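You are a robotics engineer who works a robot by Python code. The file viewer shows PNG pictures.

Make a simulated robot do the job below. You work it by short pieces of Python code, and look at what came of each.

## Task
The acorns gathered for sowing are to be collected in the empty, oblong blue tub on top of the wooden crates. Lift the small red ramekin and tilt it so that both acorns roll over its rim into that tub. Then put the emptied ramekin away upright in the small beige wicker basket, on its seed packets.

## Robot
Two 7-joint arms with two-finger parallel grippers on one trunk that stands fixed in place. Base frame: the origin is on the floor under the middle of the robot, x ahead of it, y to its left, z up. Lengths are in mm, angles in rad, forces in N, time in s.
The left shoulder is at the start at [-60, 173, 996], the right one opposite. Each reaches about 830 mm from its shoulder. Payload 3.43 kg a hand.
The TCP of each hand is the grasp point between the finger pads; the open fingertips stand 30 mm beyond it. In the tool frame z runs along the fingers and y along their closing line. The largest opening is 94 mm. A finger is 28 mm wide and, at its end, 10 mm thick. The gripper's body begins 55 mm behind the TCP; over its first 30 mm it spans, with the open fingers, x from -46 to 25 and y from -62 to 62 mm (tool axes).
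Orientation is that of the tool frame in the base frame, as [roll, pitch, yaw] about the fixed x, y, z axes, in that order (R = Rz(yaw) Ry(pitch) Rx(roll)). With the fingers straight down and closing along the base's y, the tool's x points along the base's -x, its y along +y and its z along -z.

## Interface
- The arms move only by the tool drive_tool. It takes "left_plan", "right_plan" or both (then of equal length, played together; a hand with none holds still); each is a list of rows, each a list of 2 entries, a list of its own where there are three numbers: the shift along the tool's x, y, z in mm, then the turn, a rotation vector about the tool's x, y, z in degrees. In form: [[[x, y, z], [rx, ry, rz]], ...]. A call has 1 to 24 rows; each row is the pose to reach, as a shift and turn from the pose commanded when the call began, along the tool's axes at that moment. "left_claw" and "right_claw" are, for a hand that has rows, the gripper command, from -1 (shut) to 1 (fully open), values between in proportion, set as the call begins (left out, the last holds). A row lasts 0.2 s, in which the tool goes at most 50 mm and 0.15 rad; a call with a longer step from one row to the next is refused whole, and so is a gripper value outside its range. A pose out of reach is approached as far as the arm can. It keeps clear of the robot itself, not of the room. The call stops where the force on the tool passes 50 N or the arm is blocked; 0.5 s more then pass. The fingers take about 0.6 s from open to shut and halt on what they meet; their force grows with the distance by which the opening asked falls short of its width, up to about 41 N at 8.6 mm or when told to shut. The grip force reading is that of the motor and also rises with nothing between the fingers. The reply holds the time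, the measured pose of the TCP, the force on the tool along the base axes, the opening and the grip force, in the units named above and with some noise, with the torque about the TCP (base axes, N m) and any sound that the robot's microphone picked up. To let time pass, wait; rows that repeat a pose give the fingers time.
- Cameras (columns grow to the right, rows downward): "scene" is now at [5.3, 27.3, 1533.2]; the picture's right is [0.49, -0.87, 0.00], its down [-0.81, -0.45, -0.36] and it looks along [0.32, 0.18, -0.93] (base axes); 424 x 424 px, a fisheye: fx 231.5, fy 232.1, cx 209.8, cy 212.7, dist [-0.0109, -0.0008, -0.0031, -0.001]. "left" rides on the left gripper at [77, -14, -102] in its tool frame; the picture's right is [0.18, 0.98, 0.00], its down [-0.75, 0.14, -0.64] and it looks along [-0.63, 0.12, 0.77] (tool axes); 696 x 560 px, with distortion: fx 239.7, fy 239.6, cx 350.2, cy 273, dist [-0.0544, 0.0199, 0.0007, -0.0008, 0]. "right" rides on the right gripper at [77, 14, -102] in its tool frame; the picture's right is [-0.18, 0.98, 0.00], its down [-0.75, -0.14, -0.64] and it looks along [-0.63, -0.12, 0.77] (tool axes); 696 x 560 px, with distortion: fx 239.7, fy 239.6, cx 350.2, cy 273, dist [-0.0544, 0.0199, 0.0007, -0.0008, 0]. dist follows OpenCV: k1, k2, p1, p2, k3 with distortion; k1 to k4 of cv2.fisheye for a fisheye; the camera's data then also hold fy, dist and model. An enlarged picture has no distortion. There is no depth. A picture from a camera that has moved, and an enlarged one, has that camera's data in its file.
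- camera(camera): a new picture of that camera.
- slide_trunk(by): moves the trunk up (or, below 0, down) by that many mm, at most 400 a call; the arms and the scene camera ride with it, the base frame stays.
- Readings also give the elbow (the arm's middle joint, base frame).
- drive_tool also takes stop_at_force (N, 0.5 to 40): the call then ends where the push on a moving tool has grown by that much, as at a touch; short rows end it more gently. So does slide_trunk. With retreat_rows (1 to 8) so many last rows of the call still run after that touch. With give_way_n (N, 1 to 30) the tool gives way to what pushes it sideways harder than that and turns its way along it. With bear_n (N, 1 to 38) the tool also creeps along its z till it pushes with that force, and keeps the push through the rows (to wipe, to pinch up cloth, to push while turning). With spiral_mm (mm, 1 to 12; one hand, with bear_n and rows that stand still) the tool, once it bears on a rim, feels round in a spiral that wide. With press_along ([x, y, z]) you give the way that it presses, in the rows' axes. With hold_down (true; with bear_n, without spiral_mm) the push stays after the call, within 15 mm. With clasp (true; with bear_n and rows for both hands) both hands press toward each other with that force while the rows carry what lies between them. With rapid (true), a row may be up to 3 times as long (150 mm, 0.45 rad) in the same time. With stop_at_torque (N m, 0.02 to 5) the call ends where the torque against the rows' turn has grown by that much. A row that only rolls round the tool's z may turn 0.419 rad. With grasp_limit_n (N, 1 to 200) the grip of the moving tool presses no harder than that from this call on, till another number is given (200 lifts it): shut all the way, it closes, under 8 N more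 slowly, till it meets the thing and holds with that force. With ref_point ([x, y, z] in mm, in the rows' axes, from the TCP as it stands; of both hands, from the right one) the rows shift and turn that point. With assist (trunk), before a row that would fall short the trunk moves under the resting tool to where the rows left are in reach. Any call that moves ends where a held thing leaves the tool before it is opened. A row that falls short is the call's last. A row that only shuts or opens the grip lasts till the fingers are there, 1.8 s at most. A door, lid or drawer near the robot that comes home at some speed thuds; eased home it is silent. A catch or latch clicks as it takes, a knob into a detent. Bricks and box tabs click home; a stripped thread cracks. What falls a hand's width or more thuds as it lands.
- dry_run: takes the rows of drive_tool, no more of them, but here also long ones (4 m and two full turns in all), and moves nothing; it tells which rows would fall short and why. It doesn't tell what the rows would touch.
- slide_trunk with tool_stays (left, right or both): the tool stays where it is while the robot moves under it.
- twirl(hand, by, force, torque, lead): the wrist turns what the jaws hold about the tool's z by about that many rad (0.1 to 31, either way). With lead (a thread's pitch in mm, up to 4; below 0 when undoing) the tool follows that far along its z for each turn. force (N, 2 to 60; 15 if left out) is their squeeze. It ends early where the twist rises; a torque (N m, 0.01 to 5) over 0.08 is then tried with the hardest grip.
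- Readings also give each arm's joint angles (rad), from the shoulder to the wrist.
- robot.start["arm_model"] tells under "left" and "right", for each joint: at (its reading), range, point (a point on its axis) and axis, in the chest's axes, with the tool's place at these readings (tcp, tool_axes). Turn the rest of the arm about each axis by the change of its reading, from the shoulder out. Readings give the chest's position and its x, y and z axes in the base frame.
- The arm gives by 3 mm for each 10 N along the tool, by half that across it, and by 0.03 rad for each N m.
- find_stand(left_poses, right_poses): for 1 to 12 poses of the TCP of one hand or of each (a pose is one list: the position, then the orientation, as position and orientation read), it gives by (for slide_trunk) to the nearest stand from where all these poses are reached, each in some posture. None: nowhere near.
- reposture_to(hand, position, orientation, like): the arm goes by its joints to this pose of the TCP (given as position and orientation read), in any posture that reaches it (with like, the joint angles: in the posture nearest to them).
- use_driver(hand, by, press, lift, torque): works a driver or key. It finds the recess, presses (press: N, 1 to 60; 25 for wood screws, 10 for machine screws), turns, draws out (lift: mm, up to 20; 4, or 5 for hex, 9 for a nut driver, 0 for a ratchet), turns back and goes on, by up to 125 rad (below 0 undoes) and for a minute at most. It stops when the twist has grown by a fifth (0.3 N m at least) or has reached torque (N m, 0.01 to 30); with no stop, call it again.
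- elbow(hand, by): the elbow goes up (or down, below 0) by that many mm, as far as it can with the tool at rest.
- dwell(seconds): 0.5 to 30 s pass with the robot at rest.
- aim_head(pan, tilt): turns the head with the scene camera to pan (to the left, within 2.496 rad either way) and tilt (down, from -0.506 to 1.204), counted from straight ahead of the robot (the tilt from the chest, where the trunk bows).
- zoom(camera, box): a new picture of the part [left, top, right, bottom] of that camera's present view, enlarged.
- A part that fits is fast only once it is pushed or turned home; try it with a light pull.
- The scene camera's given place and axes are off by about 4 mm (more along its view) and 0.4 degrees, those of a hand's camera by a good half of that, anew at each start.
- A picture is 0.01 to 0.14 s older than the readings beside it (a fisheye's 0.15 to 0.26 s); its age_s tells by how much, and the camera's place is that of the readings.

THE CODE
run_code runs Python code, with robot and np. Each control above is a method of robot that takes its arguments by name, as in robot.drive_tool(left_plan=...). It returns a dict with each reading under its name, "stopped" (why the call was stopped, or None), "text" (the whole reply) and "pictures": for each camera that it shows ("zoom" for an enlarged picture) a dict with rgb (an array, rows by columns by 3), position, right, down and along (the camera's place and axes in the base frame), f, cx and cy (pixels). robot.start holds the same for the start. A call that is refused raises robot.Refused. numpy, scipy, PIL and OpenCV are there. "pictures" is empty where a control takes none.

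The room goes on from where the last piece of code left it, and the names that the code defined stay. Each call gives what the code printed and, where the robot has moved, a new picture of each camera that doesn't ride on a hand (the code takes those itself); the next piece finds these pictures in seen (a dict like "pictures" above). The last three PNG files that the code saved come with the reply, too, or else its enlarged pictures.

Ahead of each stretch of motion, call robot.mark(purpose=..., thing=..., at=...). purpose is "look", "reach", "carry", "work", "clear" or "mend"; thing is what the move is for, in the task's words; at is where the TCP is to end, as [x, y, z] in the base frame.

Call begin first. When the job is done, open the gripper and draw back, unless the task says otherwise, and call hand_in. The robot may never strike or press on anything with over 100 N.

Request:
begin()

```text
The code runs in /workdir/runs/start0.
time_s: 0.0
left_position: [241.8, 270.7, 1224.7]
left_orientation: [-3.141, -0.001, 3.141]
left_wrist_force: [-0.6, 0.3, 0.3]
left_moment: [0.0, 0.0, -0.05]
left_finger_gap: 94.0
left_grip_force: 0.0
left_joint angles: [0.279, -0.162, 0.443, 1.285, -0.314, 1.89, 0.019]
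left_elbow: [-31.5, 265.1, 1306.6]
right_position: [294.6, 47.6, 1151.1]
right_orientation: [3.14, 0.002, -3.141]
right_wrist_force: [-0.6, 0.6, 1.2]
right_moment: [-0.01, 0.0, 0.03]
right_finger_gap: 93.7
right_grip_force: 0.1
right_joint angles: [-0.983, 0.405, -0.178, 1.204, -0.281, 1.686, 0.775]
right_elbow: [79.3, -148.1, 1286.9]
trunk travel left (down, up): [-273.0, 62.0]
chest position: [-90.3, -0.2, 1000.3]
chest axes: [[0.9889, 0.0, -0.1485], [0.0, 1.0, 0.0], [0.1485, 0.0, 0.9889]]
head pan, tilt: [0.508, 1.201]
at 0 s; pictures: scene
```

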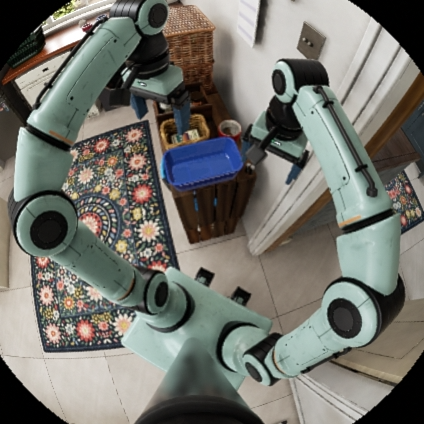

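```python
from PIL import Image
import cv2
def save(p,name,scale=1):
    im=Image.fromarray(p['rgb'])
    if scale!=1: im=im.resize((int(im.width*scale),int(im.height*scale)),Image.LANCZOS)
    im.save(name)
z=robot.zoom(camera='scene',box=[145,90,265,210])
print(z['text'])
Z0=z['pictures']['zoom']
print({k:v for k,v in Z0.items() if k!='rgb'},Z0['rgb'].shape)
save(Z0,'z0.png')
L0=robot.camera(camera='left')['pictures']['left']
R0=robot.camera(camera='right')['pictures']['right']
save(L0,'l0.png');save(R0,'r0.png')
print({k:v for k,v in L0.items() if k!='rgb'})
print({k:v for k,v in R0.items() if k!='rgb'})
print({k:v for k,v in robot.start.items() if k!='pictures'})
```

```text
3.08 times; it has an f, cx and cy of its own
{'position': array([   5.3,   27.3, 1533.2]), 'right': array([ 0.4861, -0.8739,  0.    ]), 'down': array([-0.8145, -0.4531, -0.3624]), 'along': array([ 0.3167,  0.1761, -0.932 ]), 'f': 714.1, 'cx': 229.5, 'cy': 431.9, 'age_s': 0.235} (424, 424, 3)
{'position': array([ 166.4,  257.1, 1327.6]), 'right': array([-1.838e-01,  9.829e-01,  9.000e-04]), 'down': array([0.7533, 0.1403, 0.6426]), 'along': array([ 0.6314,  0.1189, -0.7662]), 'f': 239.7, 'cx': 350.2, 'cy': 273.0, 'fy': 239.6, 'dist': array([-0.0544,  0.0199,  0.0007, -0.0008,  0.    ]), 'model': 'radial', 'age_s': 0.117}
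{'position': array([ 216.4,   62.4, 1254. ]), 'right': array([ 1.852e-01,  9.827e-01, -7.000e-04]), 'down': array([ 0.7546, -0.1417,  0.6407]), 'along': array([ 0.6296, -0.1192, -0.7678]), 'f': 239.7, 'cx': 350.2, 'cy': 273.0, 'fy': 239.6, 'dist': array([-0.0544,  0.0199,  0.0007, -0.0008,  0.    ]), 'model': 'radial', 'age_s': 0.116}
{'stopped': None, 'text': 'time_s: 0.0\nleft_position: [241.8, 270.7, 1224.7]\nleft_orientation: [-3.141, -0.001, 3.141]\nleft_wrist_force: [-0.6, 0.3, 0.3]\nleft_moment: [0.0, 0.0, -0.05]\nleft_finger_gap: 94.0\nleft_grip_force: 0.0\nleft_joint angles: [0.279, -0.162, 0.443, 1.285, -0.314, 1.89, 0.019]\nleft_elbow: [-31.5, 265.1, 1306.6]\nright_position: [294.6, 47.6, 1151.1]\nright_orientation: [3.14, 0.002, -3.141]\nright_wrist_force: [-0.6, 0.6, 1.2]\nright_moment: [-0.01, 0.0, 0.03]\nright_finger_gap: 93.7\nright_grip_force: 0.1\nright_joint angles: [-0.983, 0.405, -0.178, 1.204, -0.281, 1.686, 0.775]\nright_elbow: [79.3, -148.1, 1286.9]\ntrunk travel left (down, up): [-273.0, 62.0]\nchest position: [-90.3, -0.2, 1000.3]\nchest axes: [[0.9889, 0.0, -0.1485], [0.0, 1.0, 0.0], [0.1485, 0.0, 0.9889]]\nhead pan, tilt: [0.508, 1.201]', 'time_s': 0.0, 'left_position': [241.8, 270.7, 1224.7], 'left_orientation': [-3.141, -0.001, 3.141], 'left_wrist_force': [-0.6, 0.3, 0.3], 'left_moment': [0.0, 0.0, -0.05], 'left_finger_gap': 94.0, 'left_grip_force': 0.0, 'left_joint angles': [0.279, -0.162, 0.443, 1.285, -0.314, 1.89, 0.019], 'left_elbow': [-31.5, 265.1, 1306.6], 'right_position': [294.6, 47.6, 1151.1], 'right_orientation': [3.14, 0.002, -3.141], 'right_wrist_force': [-0.6, 0.6, 1.2], 'right_moment': [-0.01, 0.0, 0.03], 'right_finger_gap': 93.7, 'right_grip_force': 0.1, 'right_joint angles': [-0.983, 0.405, -0.178, 1.204, -0.281, 1.686, 0.775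], 'right_elbow': [79.3, -148.1, 1286.9], 'trunk travel left (down, up)': [-273.0, 62.0], 'chest position': [-90.3, -0.2, 1000.3], 'chest axes': [[0.9889, 0.0, -0.1485], [0.0, 1.0, 0.0], [0.1485, 0.0, 0.9889]], 'head pan, tilt': [0.508, 1.201], 'arm_model': {'left': {'at': [0.27908, -0.16232, 0.44366, 1.28526, -0.31364, 1.89072, 0.0199], 'range': [[-2.25147, 2.25147], [-1.46608, 2.05949], [-2.56563, 2.56563], [0.03491, 2.56563], [-2.86234, 2.86234], [-2.00713, 2.00713], [-3.00197, 3.00197]], 'point': [[30.0, 119.2, -148.5], [30.0, 173.4, 0.0], [15.0, 202.1, 91.1], [14.5, 265.3, 310.7], [84.4, 274.6, 383.9], [264.9, 270.8, 475.4], [275.3, 270.8, 406.1]], 'axis': [[0.0, 0.3429, 0.9394], [-0.2755, 0.903, -0.3296], [0.1553, -0.2966, -0.9423], [0.1583, 0.949, -0.2726], [-0.8918, 0.019, -0.452], [0.0199, 0.9998, 0.0028], [-0.1484, 0.0002, 0.9889]], 'slides': [False, False, False, False, False, False, False], 'tcp': [295.3, 270.7, 272.6], 'tool_axes': [[-0.9889, 0.0001, -0.1484], [0.0001, 1.0, -0.0001], [0.1484, -0.0002, -0.9889]]}, 'right': {'at': [-0.98192, 0.40561, -0.1775, 1.20445, -0.2803, 1.68512, 0.77545], 'range': [[-2.25147, 2.25147], [-1.46608, 2.05949], [-2.56563, 2.56563], [0.03491, 2.56563], [-2.86234, 2.86234], [-2.00713, 2.00713], [-3.00197, 3.00197]], 'point': [[30.0, -119.2, -148.5], [30.0, -173.4, 0.0], [51.2, -174.1, 94.4], [123.7, -149.1, 309.6], [187.9, -92.6, 364.5], [326.4, 48.1, 408.7], [336.8, 48.1, 339.5]], 'axis': [[0.0, 0.3429, -0.9394], [-0.8316, 0.5217, 0.1904], [0.2191, -0.0069, 0.9757], [-0.7285, 0.6641, 0.1683], [0.6845, 0.6955, 0.2183], [-0.6923, 0.714, -0.1042], [0.1488, -0.0001, -0.9889]], 'slides': [False, False, False, False, False, False, False], 'tcp': [356.9, 48.1, 206.0], 'tool_axes': [[-0.9889, -0.0001, -0.1488], [-0.0001, 1.0, -0.0001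], [0.1488, -0.0001, -0.9889]]}}}
at 0 s; pictures: z0.png, l0.png, r0.png
```

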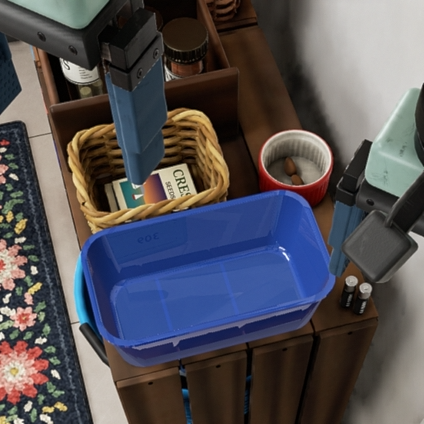

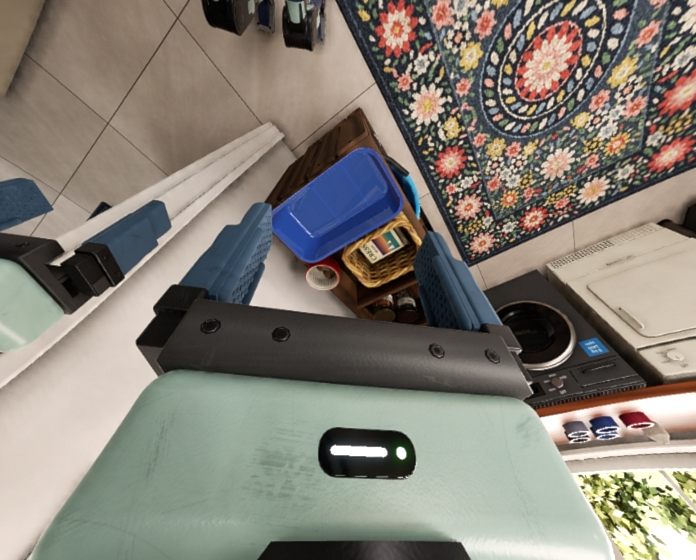

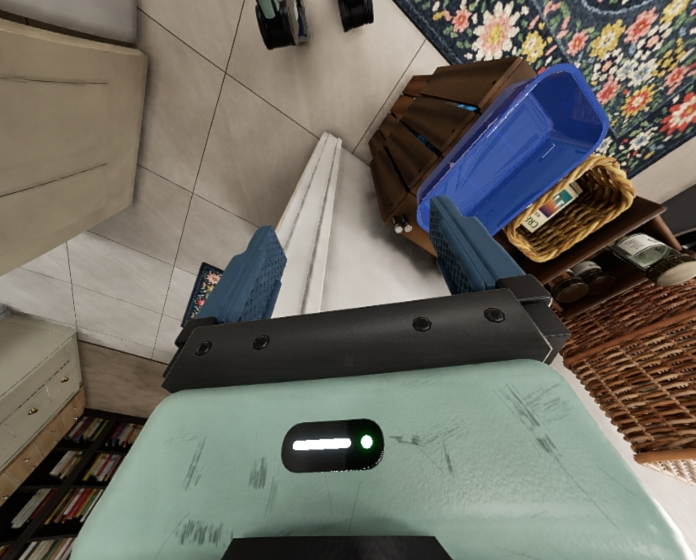

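```python
def zoom(cam,box,name,scale=2):
    p=robot.zoom(camera=cam,box=box)['pictures']['zoom']
    save(p,name,scale); 
    print(name,p['rgb'].shape,{k:v for k,v in p.items() if k!='rgb'})
    return p
ZS1=zoom('scene',[205,105,257,157],'a.png')
ZL1=zoom('left',[285,240,365,304],'b.png',1.5)
ZL2=zoom('left',[255,130,455,330],'c.png',1.5)
```

```text
a.png (424, 424, 3) {'position': array([   5.3,   27.3, 1533.2]), 'right': array([ 0.4861, -0.8739,  0.    ]), 'down': array([-0.8145, -0.4531, -0.3624]), 'along': array([ 0.3167,  0.1761, -0.932 ]), 'f': 1581.7, 'cx': 52.1, 'cy': 808.5, 'age_s': 0.235}
b.png (562, 696, 3) {'position': array([ 166.4,  257.1, 1327.6]), 'right': array([-1.838e-01,  9.829e-01,  9.000e-04]), 'down': array([0.7533, 0.1403, 0.6426]), 'along': array([ 0.6314,  0.1189, -0.7662]), 'f': 2076.0, 'cx': 567.3, 'cy': 289.6, 'age_s': 0.117}
c.png (562, 696, 3) {'position': array([ 166.4,  257.1, 1327.6]), 'right': array([-1.838e-01,  9.829e-01,  9.000e-04]), 'down': array([0.7533, 0.1403, 0.6426]), 'along': array([ 0.6314,  0.1189, -0.7662]), 'f': 657.8, 'cx': 333.7, 'cy': 403.5, 'age_s': 0.117}
at 0 s; pictures: a.png, b.png, c.png
```

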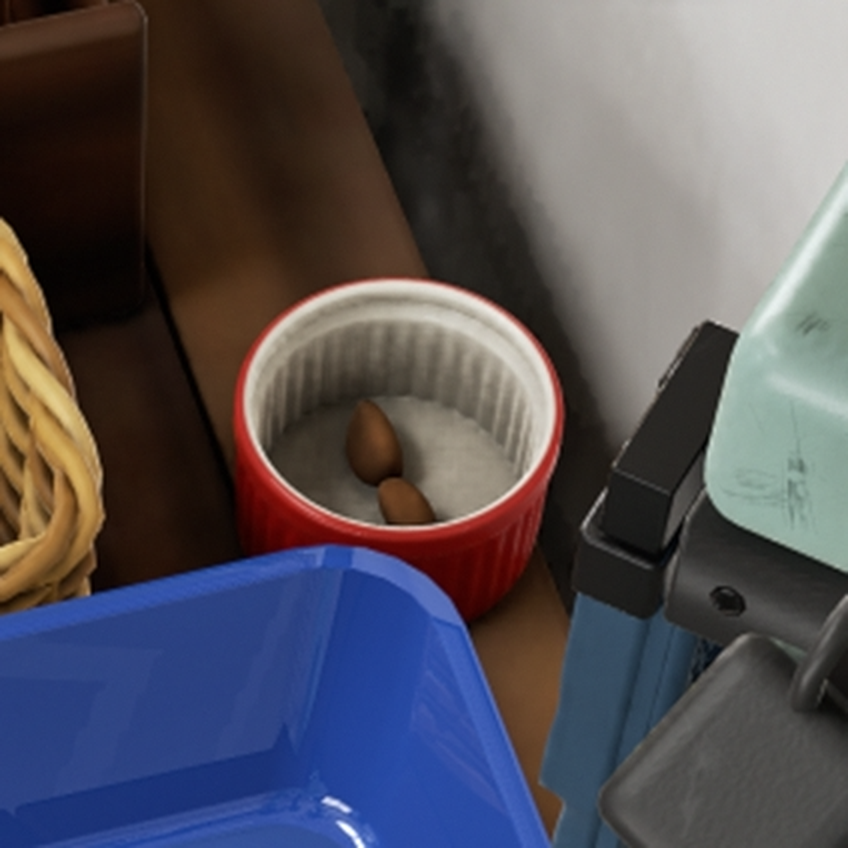

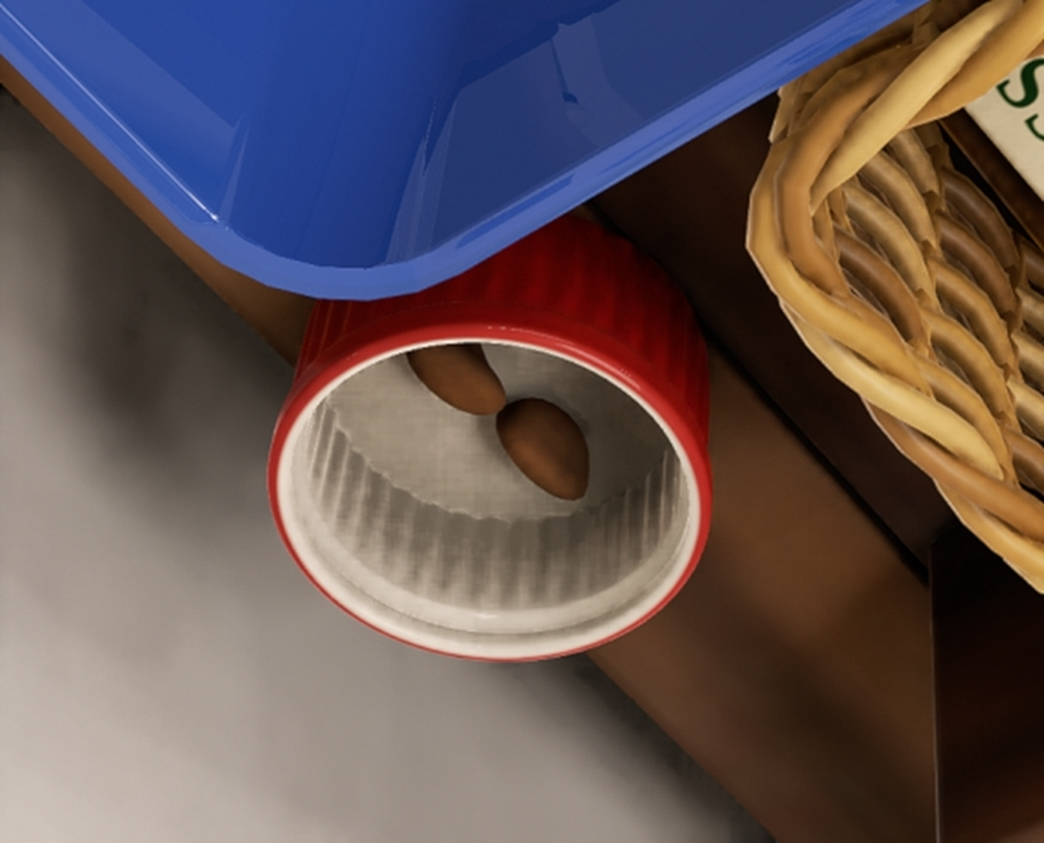

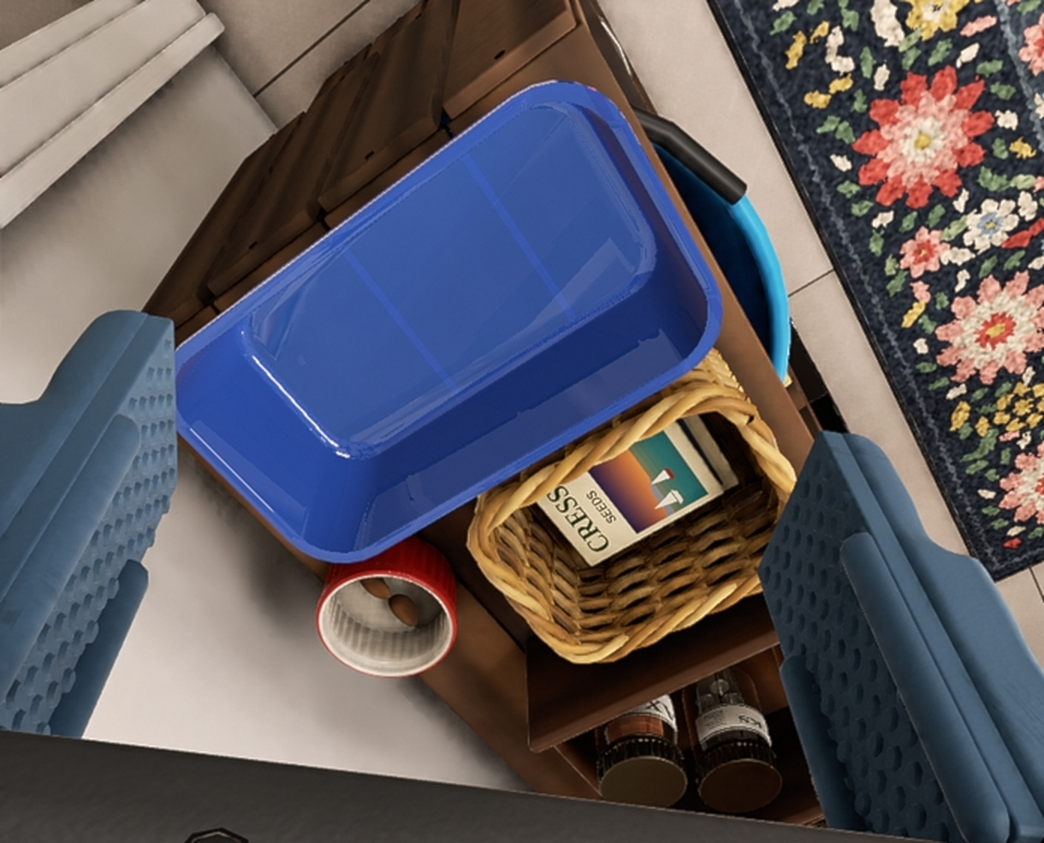

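```python
from scipy.optimize import least_squares
from scipy.spatial.transform import Rotation as Rot
np.set_printoptions(precision=2,suppress=True)
def ray(p,u,v,s=1):
    # u,v in displayed px with scale s
    u=(u+0.5)/s-0.5; v=(v+0.5)/s-0.5
    if 'dist' in p:
        K=np.array([[p['f'],0,p['cx']],[0,p.get('fy',p['f']),p['cy']],[0,0,1.]])
        if p['model']=='radial':
            x,y=cv2.undistortPoints(np.array([[[u,v]]],float),K,np.array(p['dist'],float))[0,0]
        else:
            x,y=cv2.fisheye.undistortPoints(np.array([[[u,v]]],float),K,np.array(p['dist'],float))[0,0]
    else:
        x=(u-p['cx'])/p['f'];y=(v-p['cy'])/p['f']
    d=p['right']*x+p['down']*y+p['along']
    return np.array(p['position'],float),d/np.linalg.norm(d)
def proj(p,P,s=1):
    P=np.atleast_2d(P)-p['position']
    c=np.stack([P@p['right'],P@p['down'],P@p['along']],1)
    if 'dist' in p:
        K=np.array([[p['f'],0,p['cx']],[0,p.get('fy',p['f']),p['cy']],[0,0,1.]])
        if p['model']=='radial':
            uv=cv2.projectPoints(c,np.zeros(3),np.zeros(3),K,np.array(p['dist'],float))[0][:,0]
        else:
            uv=cv2.fisheye.projectPoints(c[:,None],np.zeros(3),np.zeros(3),K,np.array(p['dist'],float))[0][:,0]
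    else:
        uv=c[:,:2]/c[:,2:]*p['f']+[p['cx'],p['cy']]
    return (uv+0.5)*s-0.5
def tri(*rays):
    A=np.zeros((3,3));b=np.zeros(3)
    for o,d in rays:
        M=np.eye(3)-np.outer(d,d);A+=M;b+=M@o
    X=np.linalg.solve(A,b)
    return X,[round(float(np.linalg.norm(np.cross(X-o,d))),1) for o,d in rays]
def atz(r,z):
    o,d=r;return o+d*(z-o[2])/d[2]
print('rim c',tri(ray(ZS1,399,405,2),ray(ZL1,489,497,1.5)))
print('acorn1',tri(ray(ZS1,373,443,2),ray(ZL1,543,448,1.5)))
print('acorn tip',tri(ray(ZS1,365,402,2),ray(ZL1,578,496,1.5)))
ZS2=zoom('scene',[150,95,230,175],'a.png',2.5)
ZR1=zoom('right',[400,50,696,330],'b.png',1.5)
ZS3=zoom('scene',[150,120,260,230],'c.png',2.5)
```

```text
rim c (array([594.75, 261.72, 842.06]), [1.5, 1.5])
acorn1 (array([604.21, 271.93, 812.76]), [1.8, 1.8])
acorn tip (array([617.14, 281.13, 811.86]), [1.9, 1.9])
a.png (424, 424, 3) {'position': array([   5.3,   27.3, 1533.2]), 'right': array([ 0.49, -0.87,  0.  ]), 'down': array([-0.81, -0.45, -0.36]), 'along': array([ 0.32,  0.18, -0.93]), 'f': 1038.3, 'cx': 313.0, 'cy': 594.3, 'age_s': 0.235}
b.png (562, 696, 3) {'position': array([ 216.4,   62.4, 1254. ]), 'right': array([ 0.19,  0.98, -0.  ]), 'down': array([ 0.75, -0.14,  0.64]), 'along': array([ 0.63, -0.12, -0.77]), 'f': 462.9, 'cx': -18.5, 'cy': 448.4, 'age_s': 0.116}
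c.png (424, 424, 3) {'position': array([   5.3,   27.3, 1533.2]), 'right': array([ 0.49, -0.87,  0.  ]), 'down': array([-0.81, -0.45, -0.36]), 'along': array([ 0.32,  0.18, -0.93]), 'f': 824.1, 'cx': 231.1, 'cy': 358.9, 'age_s': 0.235}
at 0 s; pictures: a.png, b.png, c.png
```

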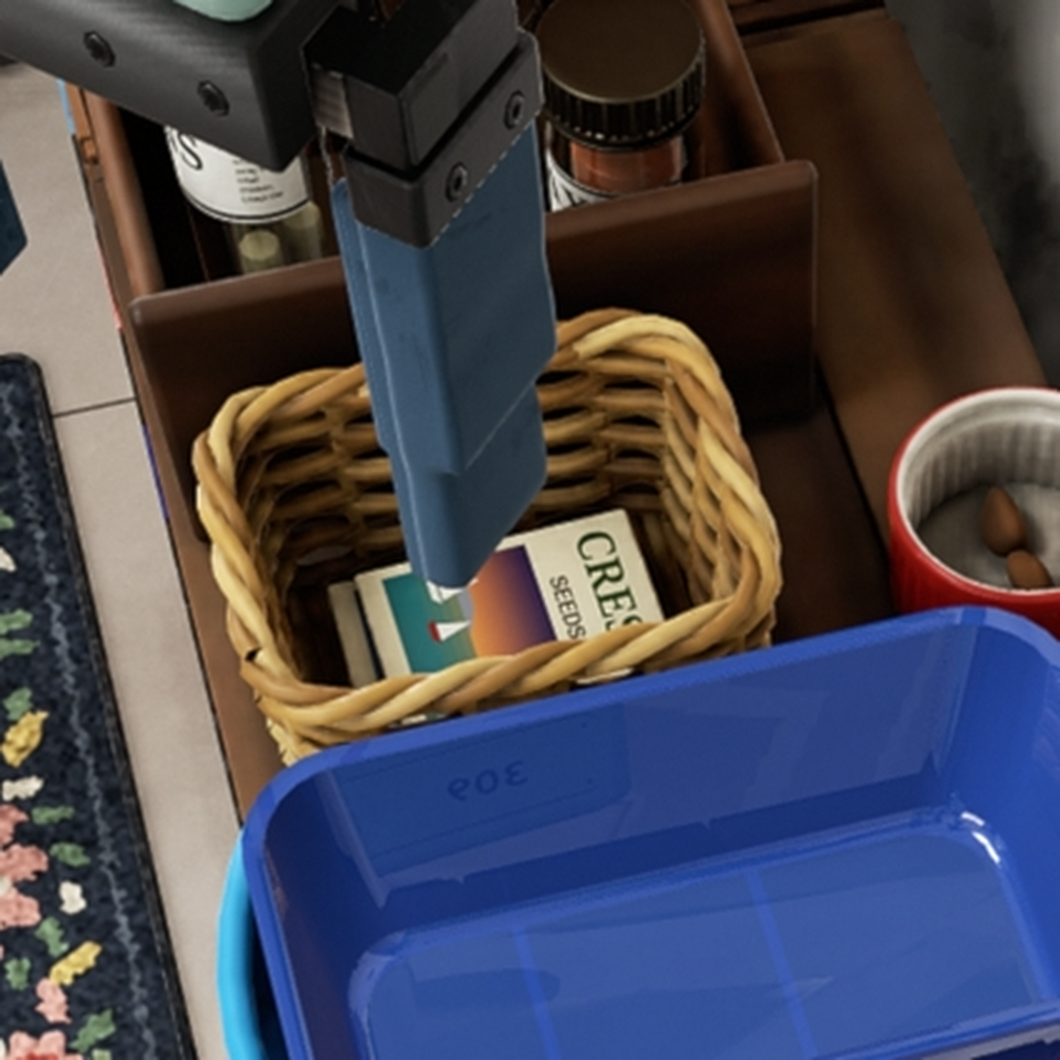

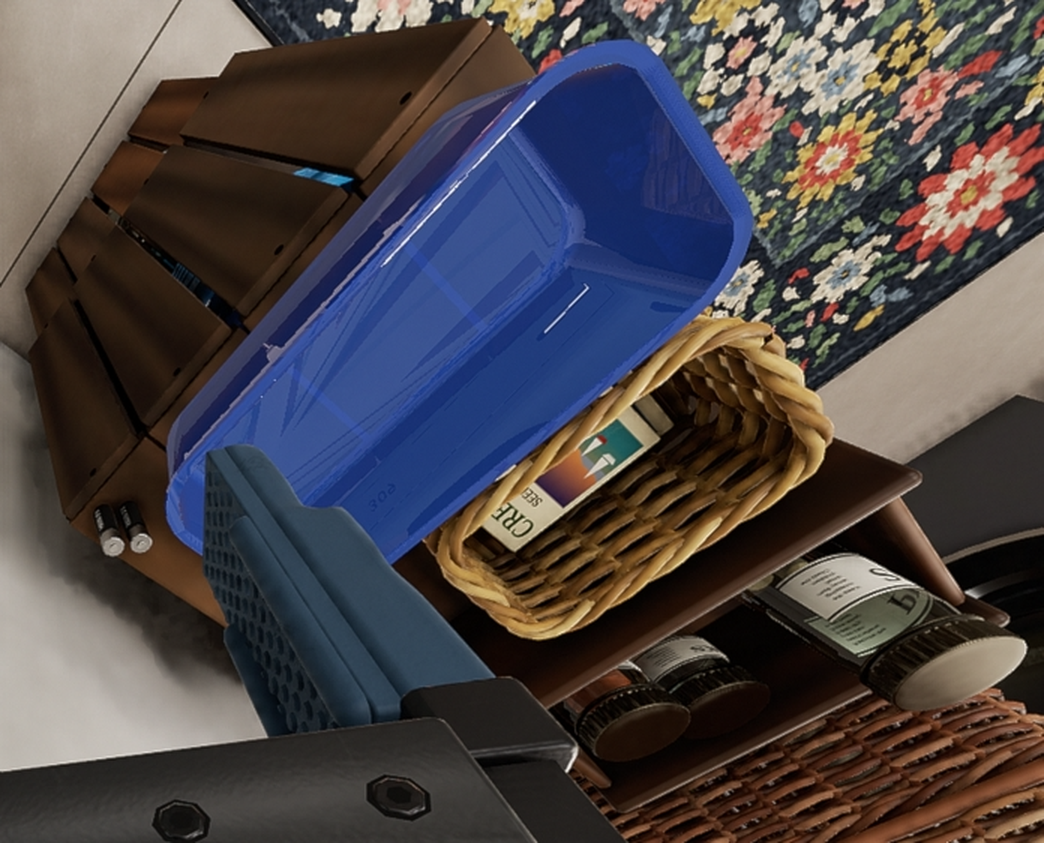

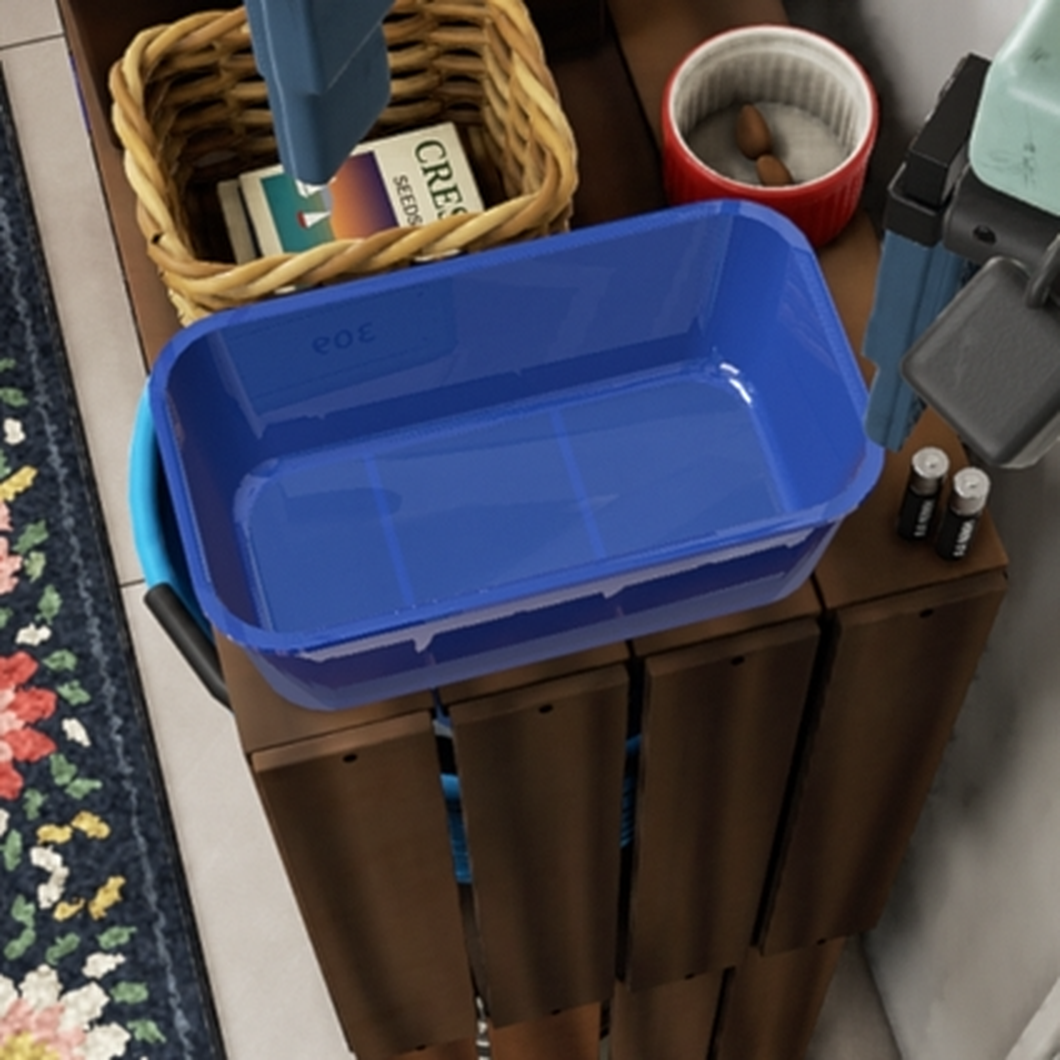

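```python
print('packet C',tri(ray(ZS2,624,510,2.5),ray(ZL2,591,566,1.5),ray(ZR1,514,551,1.5)))
print('packet far-left',tri(ray(ZS2,355,575,2.5),ray(ZL2,724,490,1.5),ray(ZR1,660,437,1.5)))
print('packet C LR',tri(ray(ZL2,591,566,1.5),ray(ZR1,514,551,1.5)))
print('packet C SL',tri(ray(ZL2,591,566,1.5),ray(ZS2,624,510,2.5)))
print('rack right top',tri(ray(ZS2,812,163,2.5),ray(ZL2,530,751,1.5)))
print('rack left top',tri(ray(ZS2,133,302,2.5),ray(ZR1,920,478,1.5)))
print('crate FR',tri(ray(ZS3,1006,568,2.5),ray(ZR1,68,517,1.5)))
print('crate FL',tri(ray(ZS3,250,755,2.5),ray(ZR1,492,22,1.5),ray(ZL2,580,22,1.5)))
print('bat1',tri(ray(ZS3,930,462,2.5),ray(ZR1,141,543,1.5)))
print('bat2',tri(ray(ZS3,971,483,2.5),ray(ZR1,113,546,1.5)))
print('nail',tri(ray(ZS3,350,758,2.5),ray(ZR1,405,99,1.5)))
print('nail2',tri(ray(ZS3,545,708,2.5),ray(ZR1,278,250,1.5),ray(ZL2,370,155,1.5)))
ZS4=zoom('scene',[120,0,330,210],'a.png',2.5)
ZL3=zoom('left',[330,200,440,300],'b.png',1.5)
ZR2=zoom('right',[496,140,646,270],'c.png',1.5)
```

```text
packet C (array([525.16, 381.18, 835.91]), [3.0, 3.7, 3.7])
packet far-left (array([455.54, 443.89, 837.8 ]), [2.6, 3.1, 3.7])
packet C LR (array([524.66, 382.51, 836.53]), [3.4, 3.4])
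packet C SL (array([541.18, 387.84, 817.17]), [1.6, 1.6])
rack right top (array([627.29, 362.39, 905.38]), [1.8, 1.8])
rack left top (array([453.73, 505.46, 922.43]), [2.4, 2.4])
crate FR (array([427.26,  81.15, 859.32]), [2.0, 2.0])
crate FL (array([240.67, 306.82, 808.04]), [2.4, 4.5, 4.0])
bat1 (array([422.63, 117.87, 909.95]), [1.1, 1.1])
bat2 (array([426.32, 102.82, 902.69]), [1.5, 1.5])
nail (array([257.17, 268.02, 815.58]), [0.5, 0.5])
nail2 (array([318.43, 218.52, 799.9 ]), [1.8, 3.4, 3.3])
a.png (424, 424, 3) {'position': array([   5.3,   27.3, 1533.2]), 'right': array([ 0.49, -0.87,  0.  ]), 'down': array([-0.81, -0.45, -0.36]), 'along': array([ 0.32,  0.18, -0.93]), 'f': 265.5, 'cx': 173.5, 'cy': 426.8, 'age_s': 0.235}
b.png (562, 696, 3) {'position': array([ 166.4,  257.1, 1327.6]), 'right': array([-0.18,  0.98,  0.  ]), 'down': array([0.75, 0.14, 0.64]), 'along': array([ 0.63,  0.12, -0.77]), 'f': 1330.5, 'cx': 151.5, 'cy': 410.6, 'age_s': 0.117}
c.png (562, 696, 3) {'position': array([ 216.4,   62.4, 1254. ]), 'right': array([ 0.19,  0.98, -0.  ]), 'down': array([ 0.75, -0.14,  0.64]), 'along': array([ 0.63, -0.12, -0.77]), 'f': 993.2, 'cx': -598.0, 'cy': 574.8, 'age_s': 0.116}
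at 0 s; pictures: a.png, b.png, c.png
```

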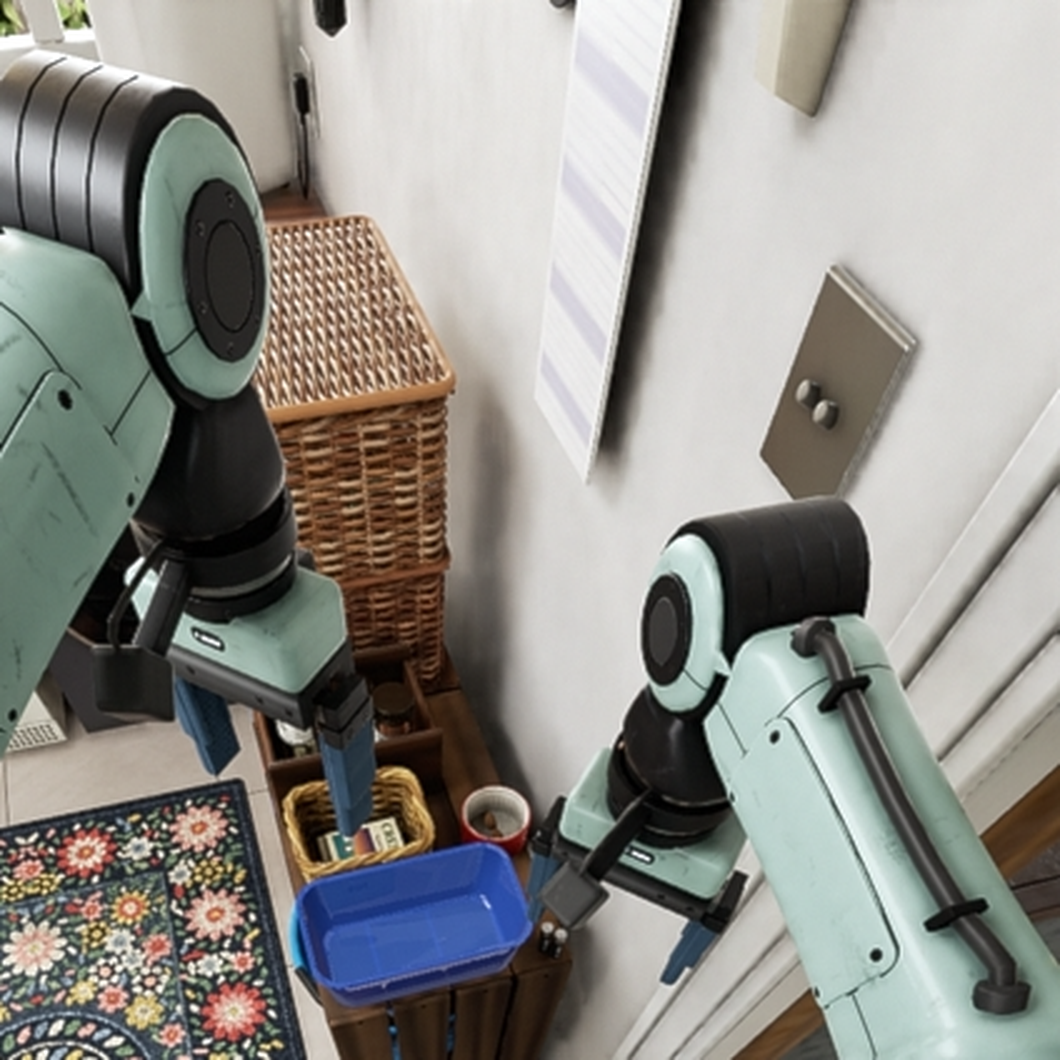

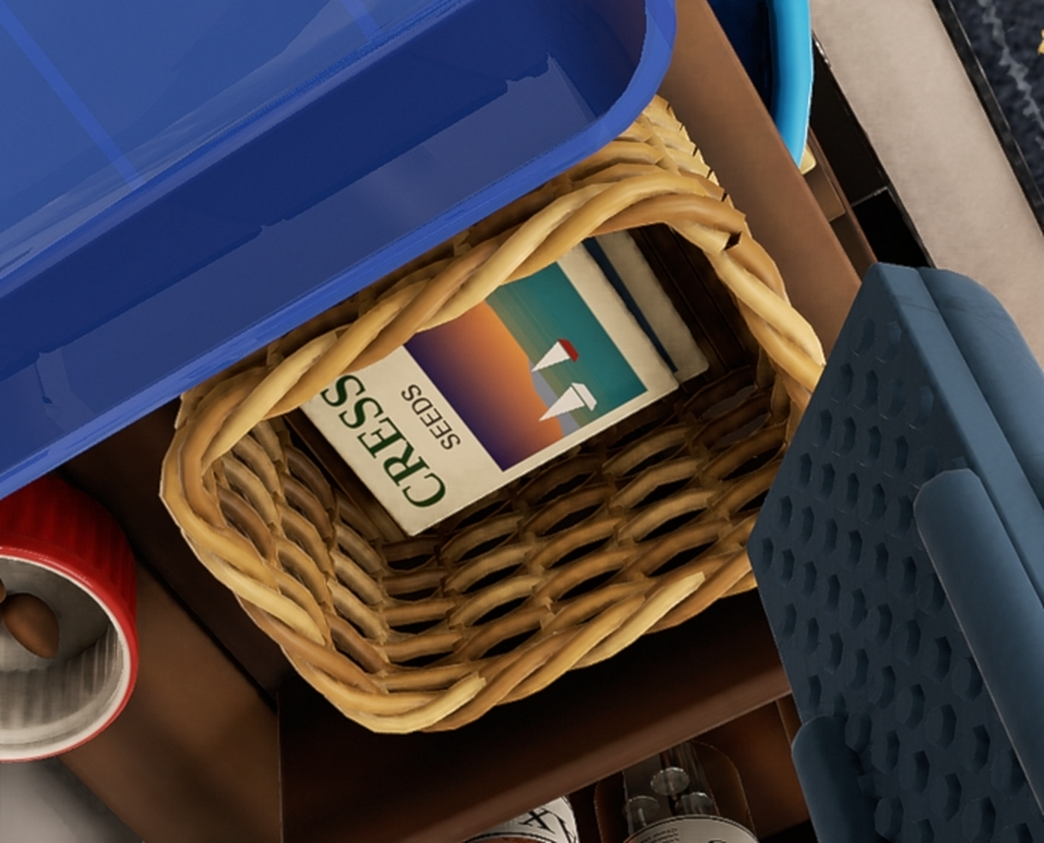

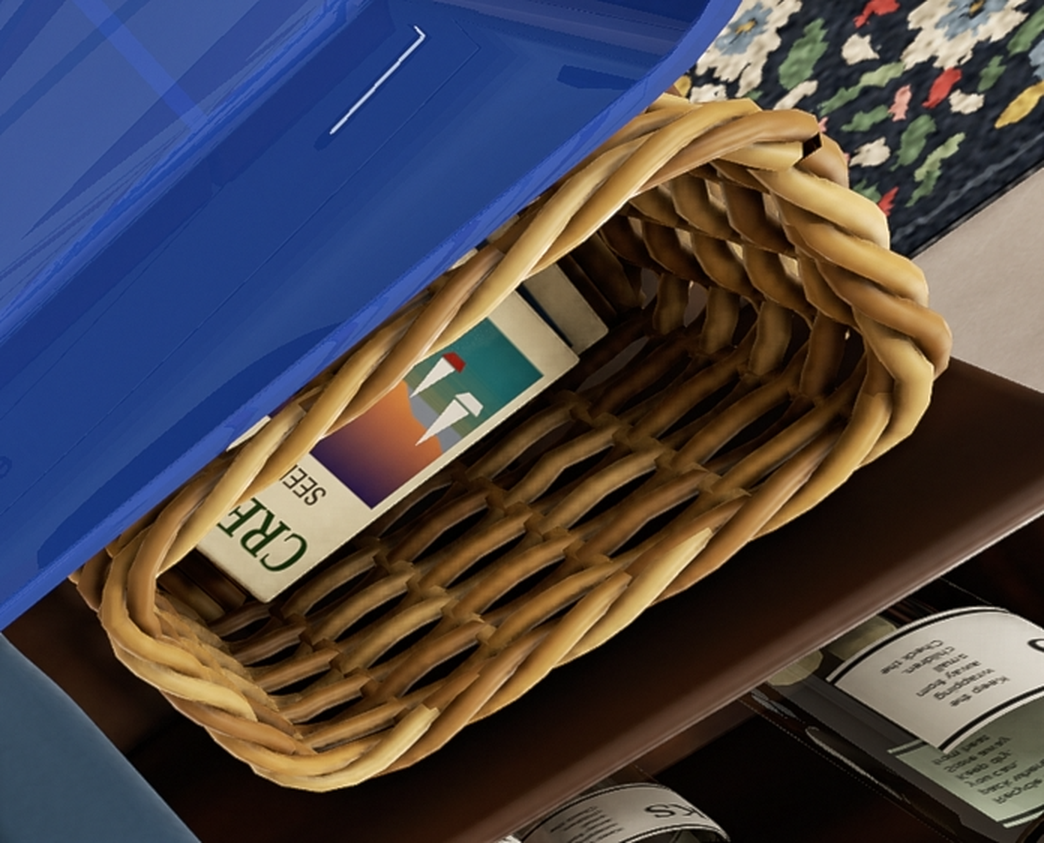

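```python
def zq(cam,box): return robot.zoom(camera=cam,box=box)['pictures']['zoom']
FS=[zq('scene',b) for b in ([70,110,170,210],[85,180,185,280],[25,250,135,360],[180,200,300,320])]
FL=[zq('left',b) for b in ([330,0,530,160],[400,110,600,270],[500,0,696,160],[130,0,370,190])]
FR=[zq('right',b) for b in ([390,0,560,130],[540,0,696,190],[190,0,440,200])]
def ortho(ps,z,x0,x1,y0,y1,res):
    xs=np.arange(x1,x0,-res);ys=np.arange(y1,y0,-res)
    X,Y=np.meshgrid(xs,ys,indexing='ij')
    P=np.stack([X.ravel(),Y.ravel(),np.full(X.size,z)],1)
    out=np.zeros(X.shape+(3,),np.uint8)
    for p in ps:
        uv=proj(p,P).reshape(X.shape+(2,)).astype(np.float32)
        ok=((P-p['position'])@p['along']>0).reshape(X.shape)&(uv[...,0]>0)&(uv[...,1]>0)&(uv[...,0]<p['rgb'].shape[1]-1)&(uv[...,1]<p['rgb'].shape[0]-1)
        im=cv2.remap(p['rgb'],uv[...,0],uv[...,1],cv2.INTER_CUBIC)
        ok&=im.sum(2)>0
        out[ok]=im[ok]
    return out
OS=ortho(FS,5,-300,1100,-200,1700,2);OL=ortho(FL,5,-300,1100,-200,1700,2);OR=ortho(FR,5,-300,1100,-200,1700,2)
for n,o in zip('abc',(OS,OL,OR)): Image.fromarray(o).save(n+'.png')
```

```text
at 0 s; pictures: a.png, b.png, c.png
```

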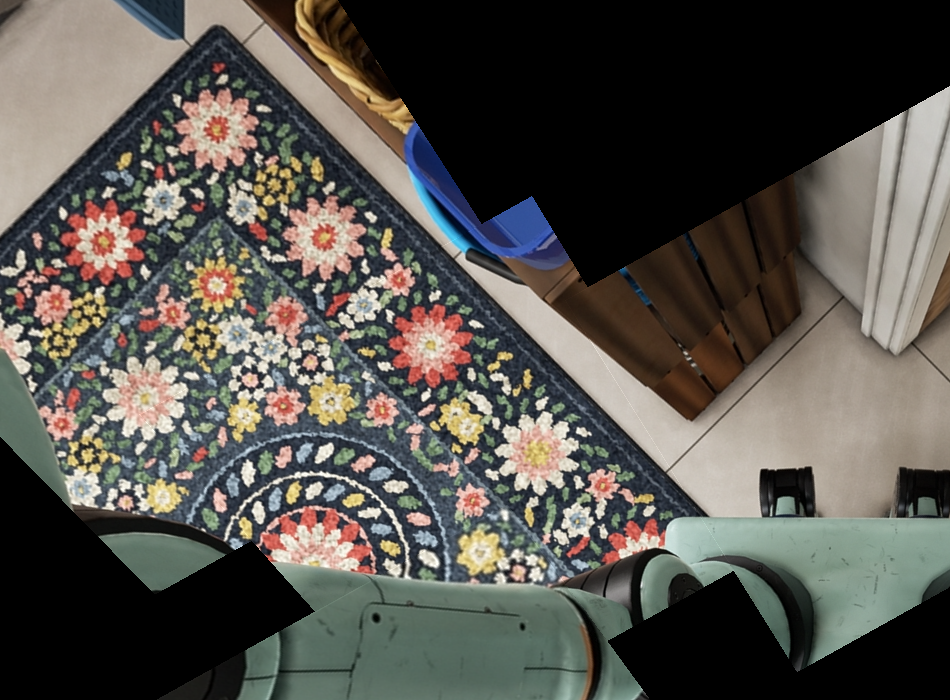

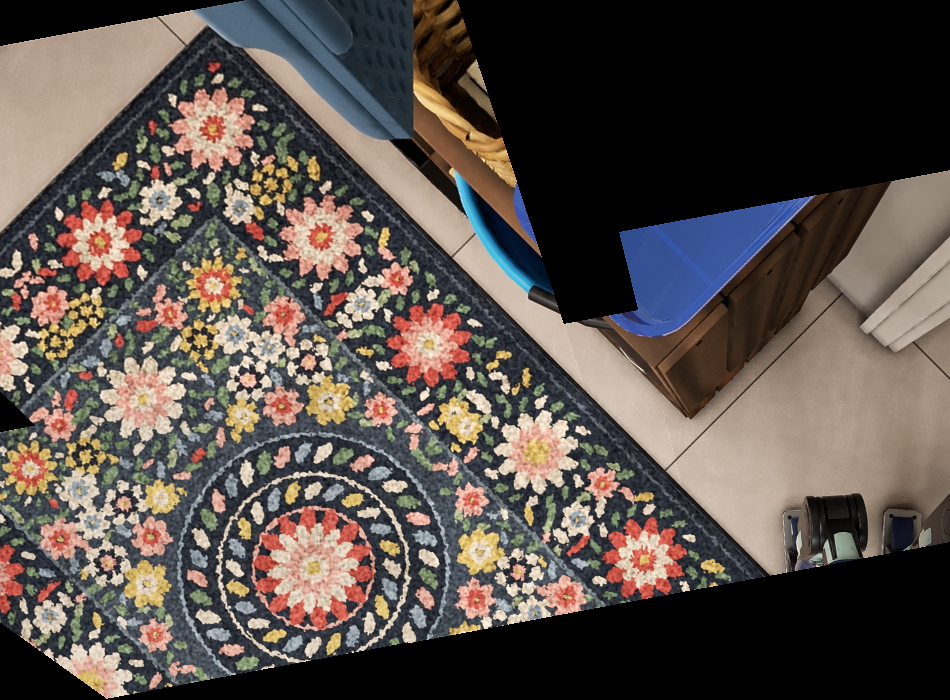

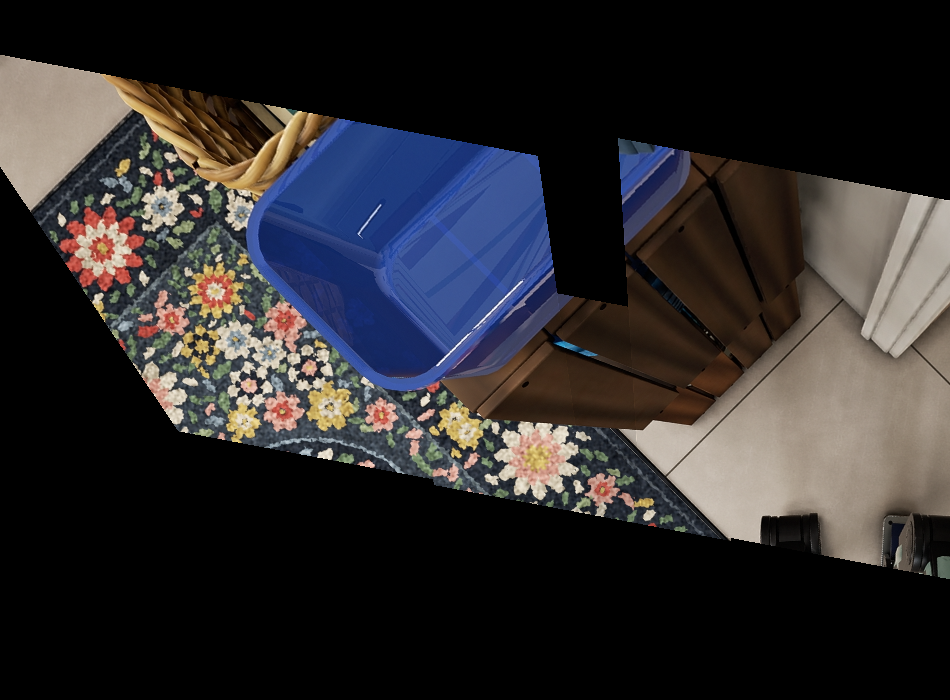

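```python
def g(o): return cv2.GaussianBlur(cv2.cvtColor(o,cv2.COLOR_RGB2GRAY).astype(np.float32),(0,0),1.0)
gS,gL,gR=g(OS),g(OL),g(OR)
def match(a,b,i,j,h=16,s=10):
    T=a[i-h:i+h+1,j-h:j+h+1];W=b[i-h-s:i+h+s+1,j-h-s:j+h+s+1]
    if T.std()<25 or W.min()<1 or T.min()<1: return None
    r=cv2.matchTemplate(W,T,cv2.TM_CCOEFF_NORMED);y,x=np.unravel_index(r.argmax(),r.shape)
    if r.max()<0.93 or min(x,y)==0 or max(x,y)==2*s: return None
    dx=(r[y,x-1]-r[y,x+1])/(2*(r[y,x-1]-2*r[y,x]+r[y,x+1]));dy=(r[y-1,x]-r[y+1,x])/(2*(r[y-1,x]-2*r[y,x]+r[y+1,x]))
    return i+y-s+dy,j+x-s+dx
CAM={'S':Z0,'L':L0,'R':R0}
def oray(c,i,j):
    P=np.array([1100-2*i,1700-2*j,5.]);o=np.array(CAM[c]['position'],float);d=P-o;return o,d/np.linalg.norm(d)
obs=[]
for i in range(40,660,35):
    for j in range(40,700,35):
        if i<j-150: continue
        o={'L':oray('L',i,j)}
        m=match(gL,gS,i,j)
        if m:o['S']=oray('S',*m)
        m=match(gL,gR,i,j)
        if m:o['R']=oray('R',*m)
        if len(o)>1: obs.append(('rug',o))
print(len(obs),sum(len(o)==3 for _,o in obs))
obs.append(('floor',{'S':oray('S',295,843),'L':oray('L',293,841),'R':oray('R',299,843)}))
obs.append(('floor',{'S':oray('S',355,897),'L':oray('L',352,896),'R':oray('R',358,897)}))
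man={
'pC':{'S':ray(ZS2,624,510,2.5),'L':ray(ZL3,411,535,1.5),'R':ray(ZR2,265,602,1.5)},
'pFL':{'S':ray(ZS2,355,575,2.5),'L':ray(ZL3,679,385,1.5),'R':ray(ZR2,578,360,1.5)},
'p2FL':{'S':ray(ZS2,329,586,2.5),'L':ray(ZL3,709,367,1.5),'R':ray(ZR2,608,331,1.5)},
'pic1':{'S':ray(ZS2,524,544,2.5),'L':ray(ZL3,503,472,1.5),'R':ray(ZR2,371,509,1.5)},
'pic2':{'S':ray(ZS2,380,579,2.5),'L':ray(ZL3,647,391,1.5),'R':ray(ZR2,543,376,1.5)},
'sail':{'S':ray(ZS2,470,623,2.5),'L':ray(ZL3,532,371,1.5),'R':ray(ZR2,411,398,1.5)},
'notch':{'S':ray(ZS2,251,656,2.5),'L':ray(ZL3,732,241,1.5),'R':ray(ZR2,811,146,1.5)},
'strand':{'S':ray(ZS2,577,350,2.5),'L':ray(ZL3,482,680,1.5),'R':ray(ZR2,432,709,1.5)},
'rackR':{'S':ray(ZS2,812,163,2.5),'L':ray(ZL2,530,751,1.5)},
'rackL':{'S':ray(ZS2,133,302,2.5),'R':ray(ZR1,920,478,1.5)},
'nail2':{'S':ray(ZS3,545,708,2.5),'R':ray(ZR1,278,250,1.5),'L':ray(ZL2,370,155,1.5)},
'nail1':{'S':ray(ZS3,350,758,2.5),'R':ray(ZR1,405,99,1.5)},
'nail3':{'S':ray(ZS3,738,660,2.5),'R':ray(ZR1,178,372,1.5),'L':ray(ZL2,247,245,1.5)},
'nail4':{'S':ray(ZS3,927,612,2.5),'R':ray(ZR1,93,472,1.5)},
'acorn':{'S':ray(ZS1,373,443,2),'L':ray(ZL1,543,448,1.5)},
'rimc':{'S':ray(ZS1,399,405,2),'L':ray(ZL1,489,497,1.5)},
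'bat1':{'S':ray(ZS3,930,462,2.5),'R':ray(ZR1,141,543,1.5)},
'bat2':{'S':ray(ZS3,971,483,2.5),'R':ray(ZR1,113,546,1.5)},
}
allobs=obs+list(man.items())
def corr(x,c,r):
    k='SLR'.index(c)*6
    return r[0]+x[k:k+3],Rot.from_rotvec(x[k+3:k+6]).apply(r[1])
def resid(x):
    out=[]
    for n,o in allobs:
        rs=[corr(x,c,r) for c,r in o.items()]
        if n in('rug','floor'):
            X=np.mean([atz(r,x[18] if n=='rug' else 0) for r in rs],0);w=0.0006 if n=='rug' else 0.001
        else: X=tri(*rs)[0];w=0.0007 if n[0]=='p' or n in('sail','notch') else 0.0015
        for oo,d in rs: out.extend(np.cross((X-oo)/np.linalg.norm(X-oo),d)/w)
    sg=np.r_[[3]*3,[0.005]*3,[1.7]*3,[0.003]*3,[1.7]*3,[0.003]*3]
    return np.r_[out,x[:18]/sg,(x[18]-7)/3]
sol=least_squares(resid,np.r_[np.zeros(18),7],x_scale=np.r_[([1]*3+[.002]*3)*3,1],loss='soft_l1')
XB=sol.x
for k in range(3): print(XB[6*k:6*k+3],np.degrees(XB[6*k+3:6*k+6]))
print(XB[18],np.sqrt(np.mean(sol.fun**2)))
for n,o in man.items(): print(n,tri(*[corr(XB,c,r) for c,r in o.items()]))
```

```text
157 45
[-0.58  0.24  2.52] [0.02 0.   0.24]
[-1.89  1.02  0.24] [-0.02  0.17 -0.07]
[ 2.76 -1.14 -1.79] [ 0.13 -0.13 -0.03]
7.667802642454631 0.16567048257484568
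pC (array([529.03, 384.91, 830.43]), [0.3, 0.1, 0.1])
pFL (array([460.48, 449.64, 830.45]), [0.4, 0.3, 0.1])
p2FL (array([454.76, 457.42, 826.91]), [0.4, 0.3, 0.1])
pic1 (array([499.57, 406.59, 831.18]), [0.1, 0.1, 0.1])
pic2 (array([463.01, 440.62, 831.65]), [0.3, 0.2, 0.1])
sail (array([462.64, 405.06, 831.59]), [0.4, 0.0, 0.4])
notch (array([382.46, 426.4 , 888.36]), [0.4, 0.3, 0.2])
strand (array([539.76, 405.55, 882.18]), [0.3, 0.4, 0.3])
rackR (array([617.57, 361.37, 913.03]), [0.2, 0.2])
rackL (array([465.09, 521.44, 908.8 ]), [0.8, 0.8])
nail2 (array([319.45, 219.88, 796.32]), [0.4, 0.2, 0.3])
nail1 (array([262.87, 276.43, 796.78]), [0.2, 0.2])
nail3 (array([372.71, 161.42, 805.63]), [0.7, 0.5, 0.3])
nail4 (array([427.87, 105.15, 806.45]), [0.2, 0.2])
acorn (array([594.81, 272.12, 821.71]), [0.1, 0.1])
rimc (array([586.  , 262.14, 850.09]), [0.4, 0.4])
bat1 (array([456.73, 126.75, 859.15]), [0.1, 0.1])
bat2 (array([451.57, 108.22, 865.74]), [0.1, 0.1])
at 0 s; pictures: none, as the robot has not moved
```

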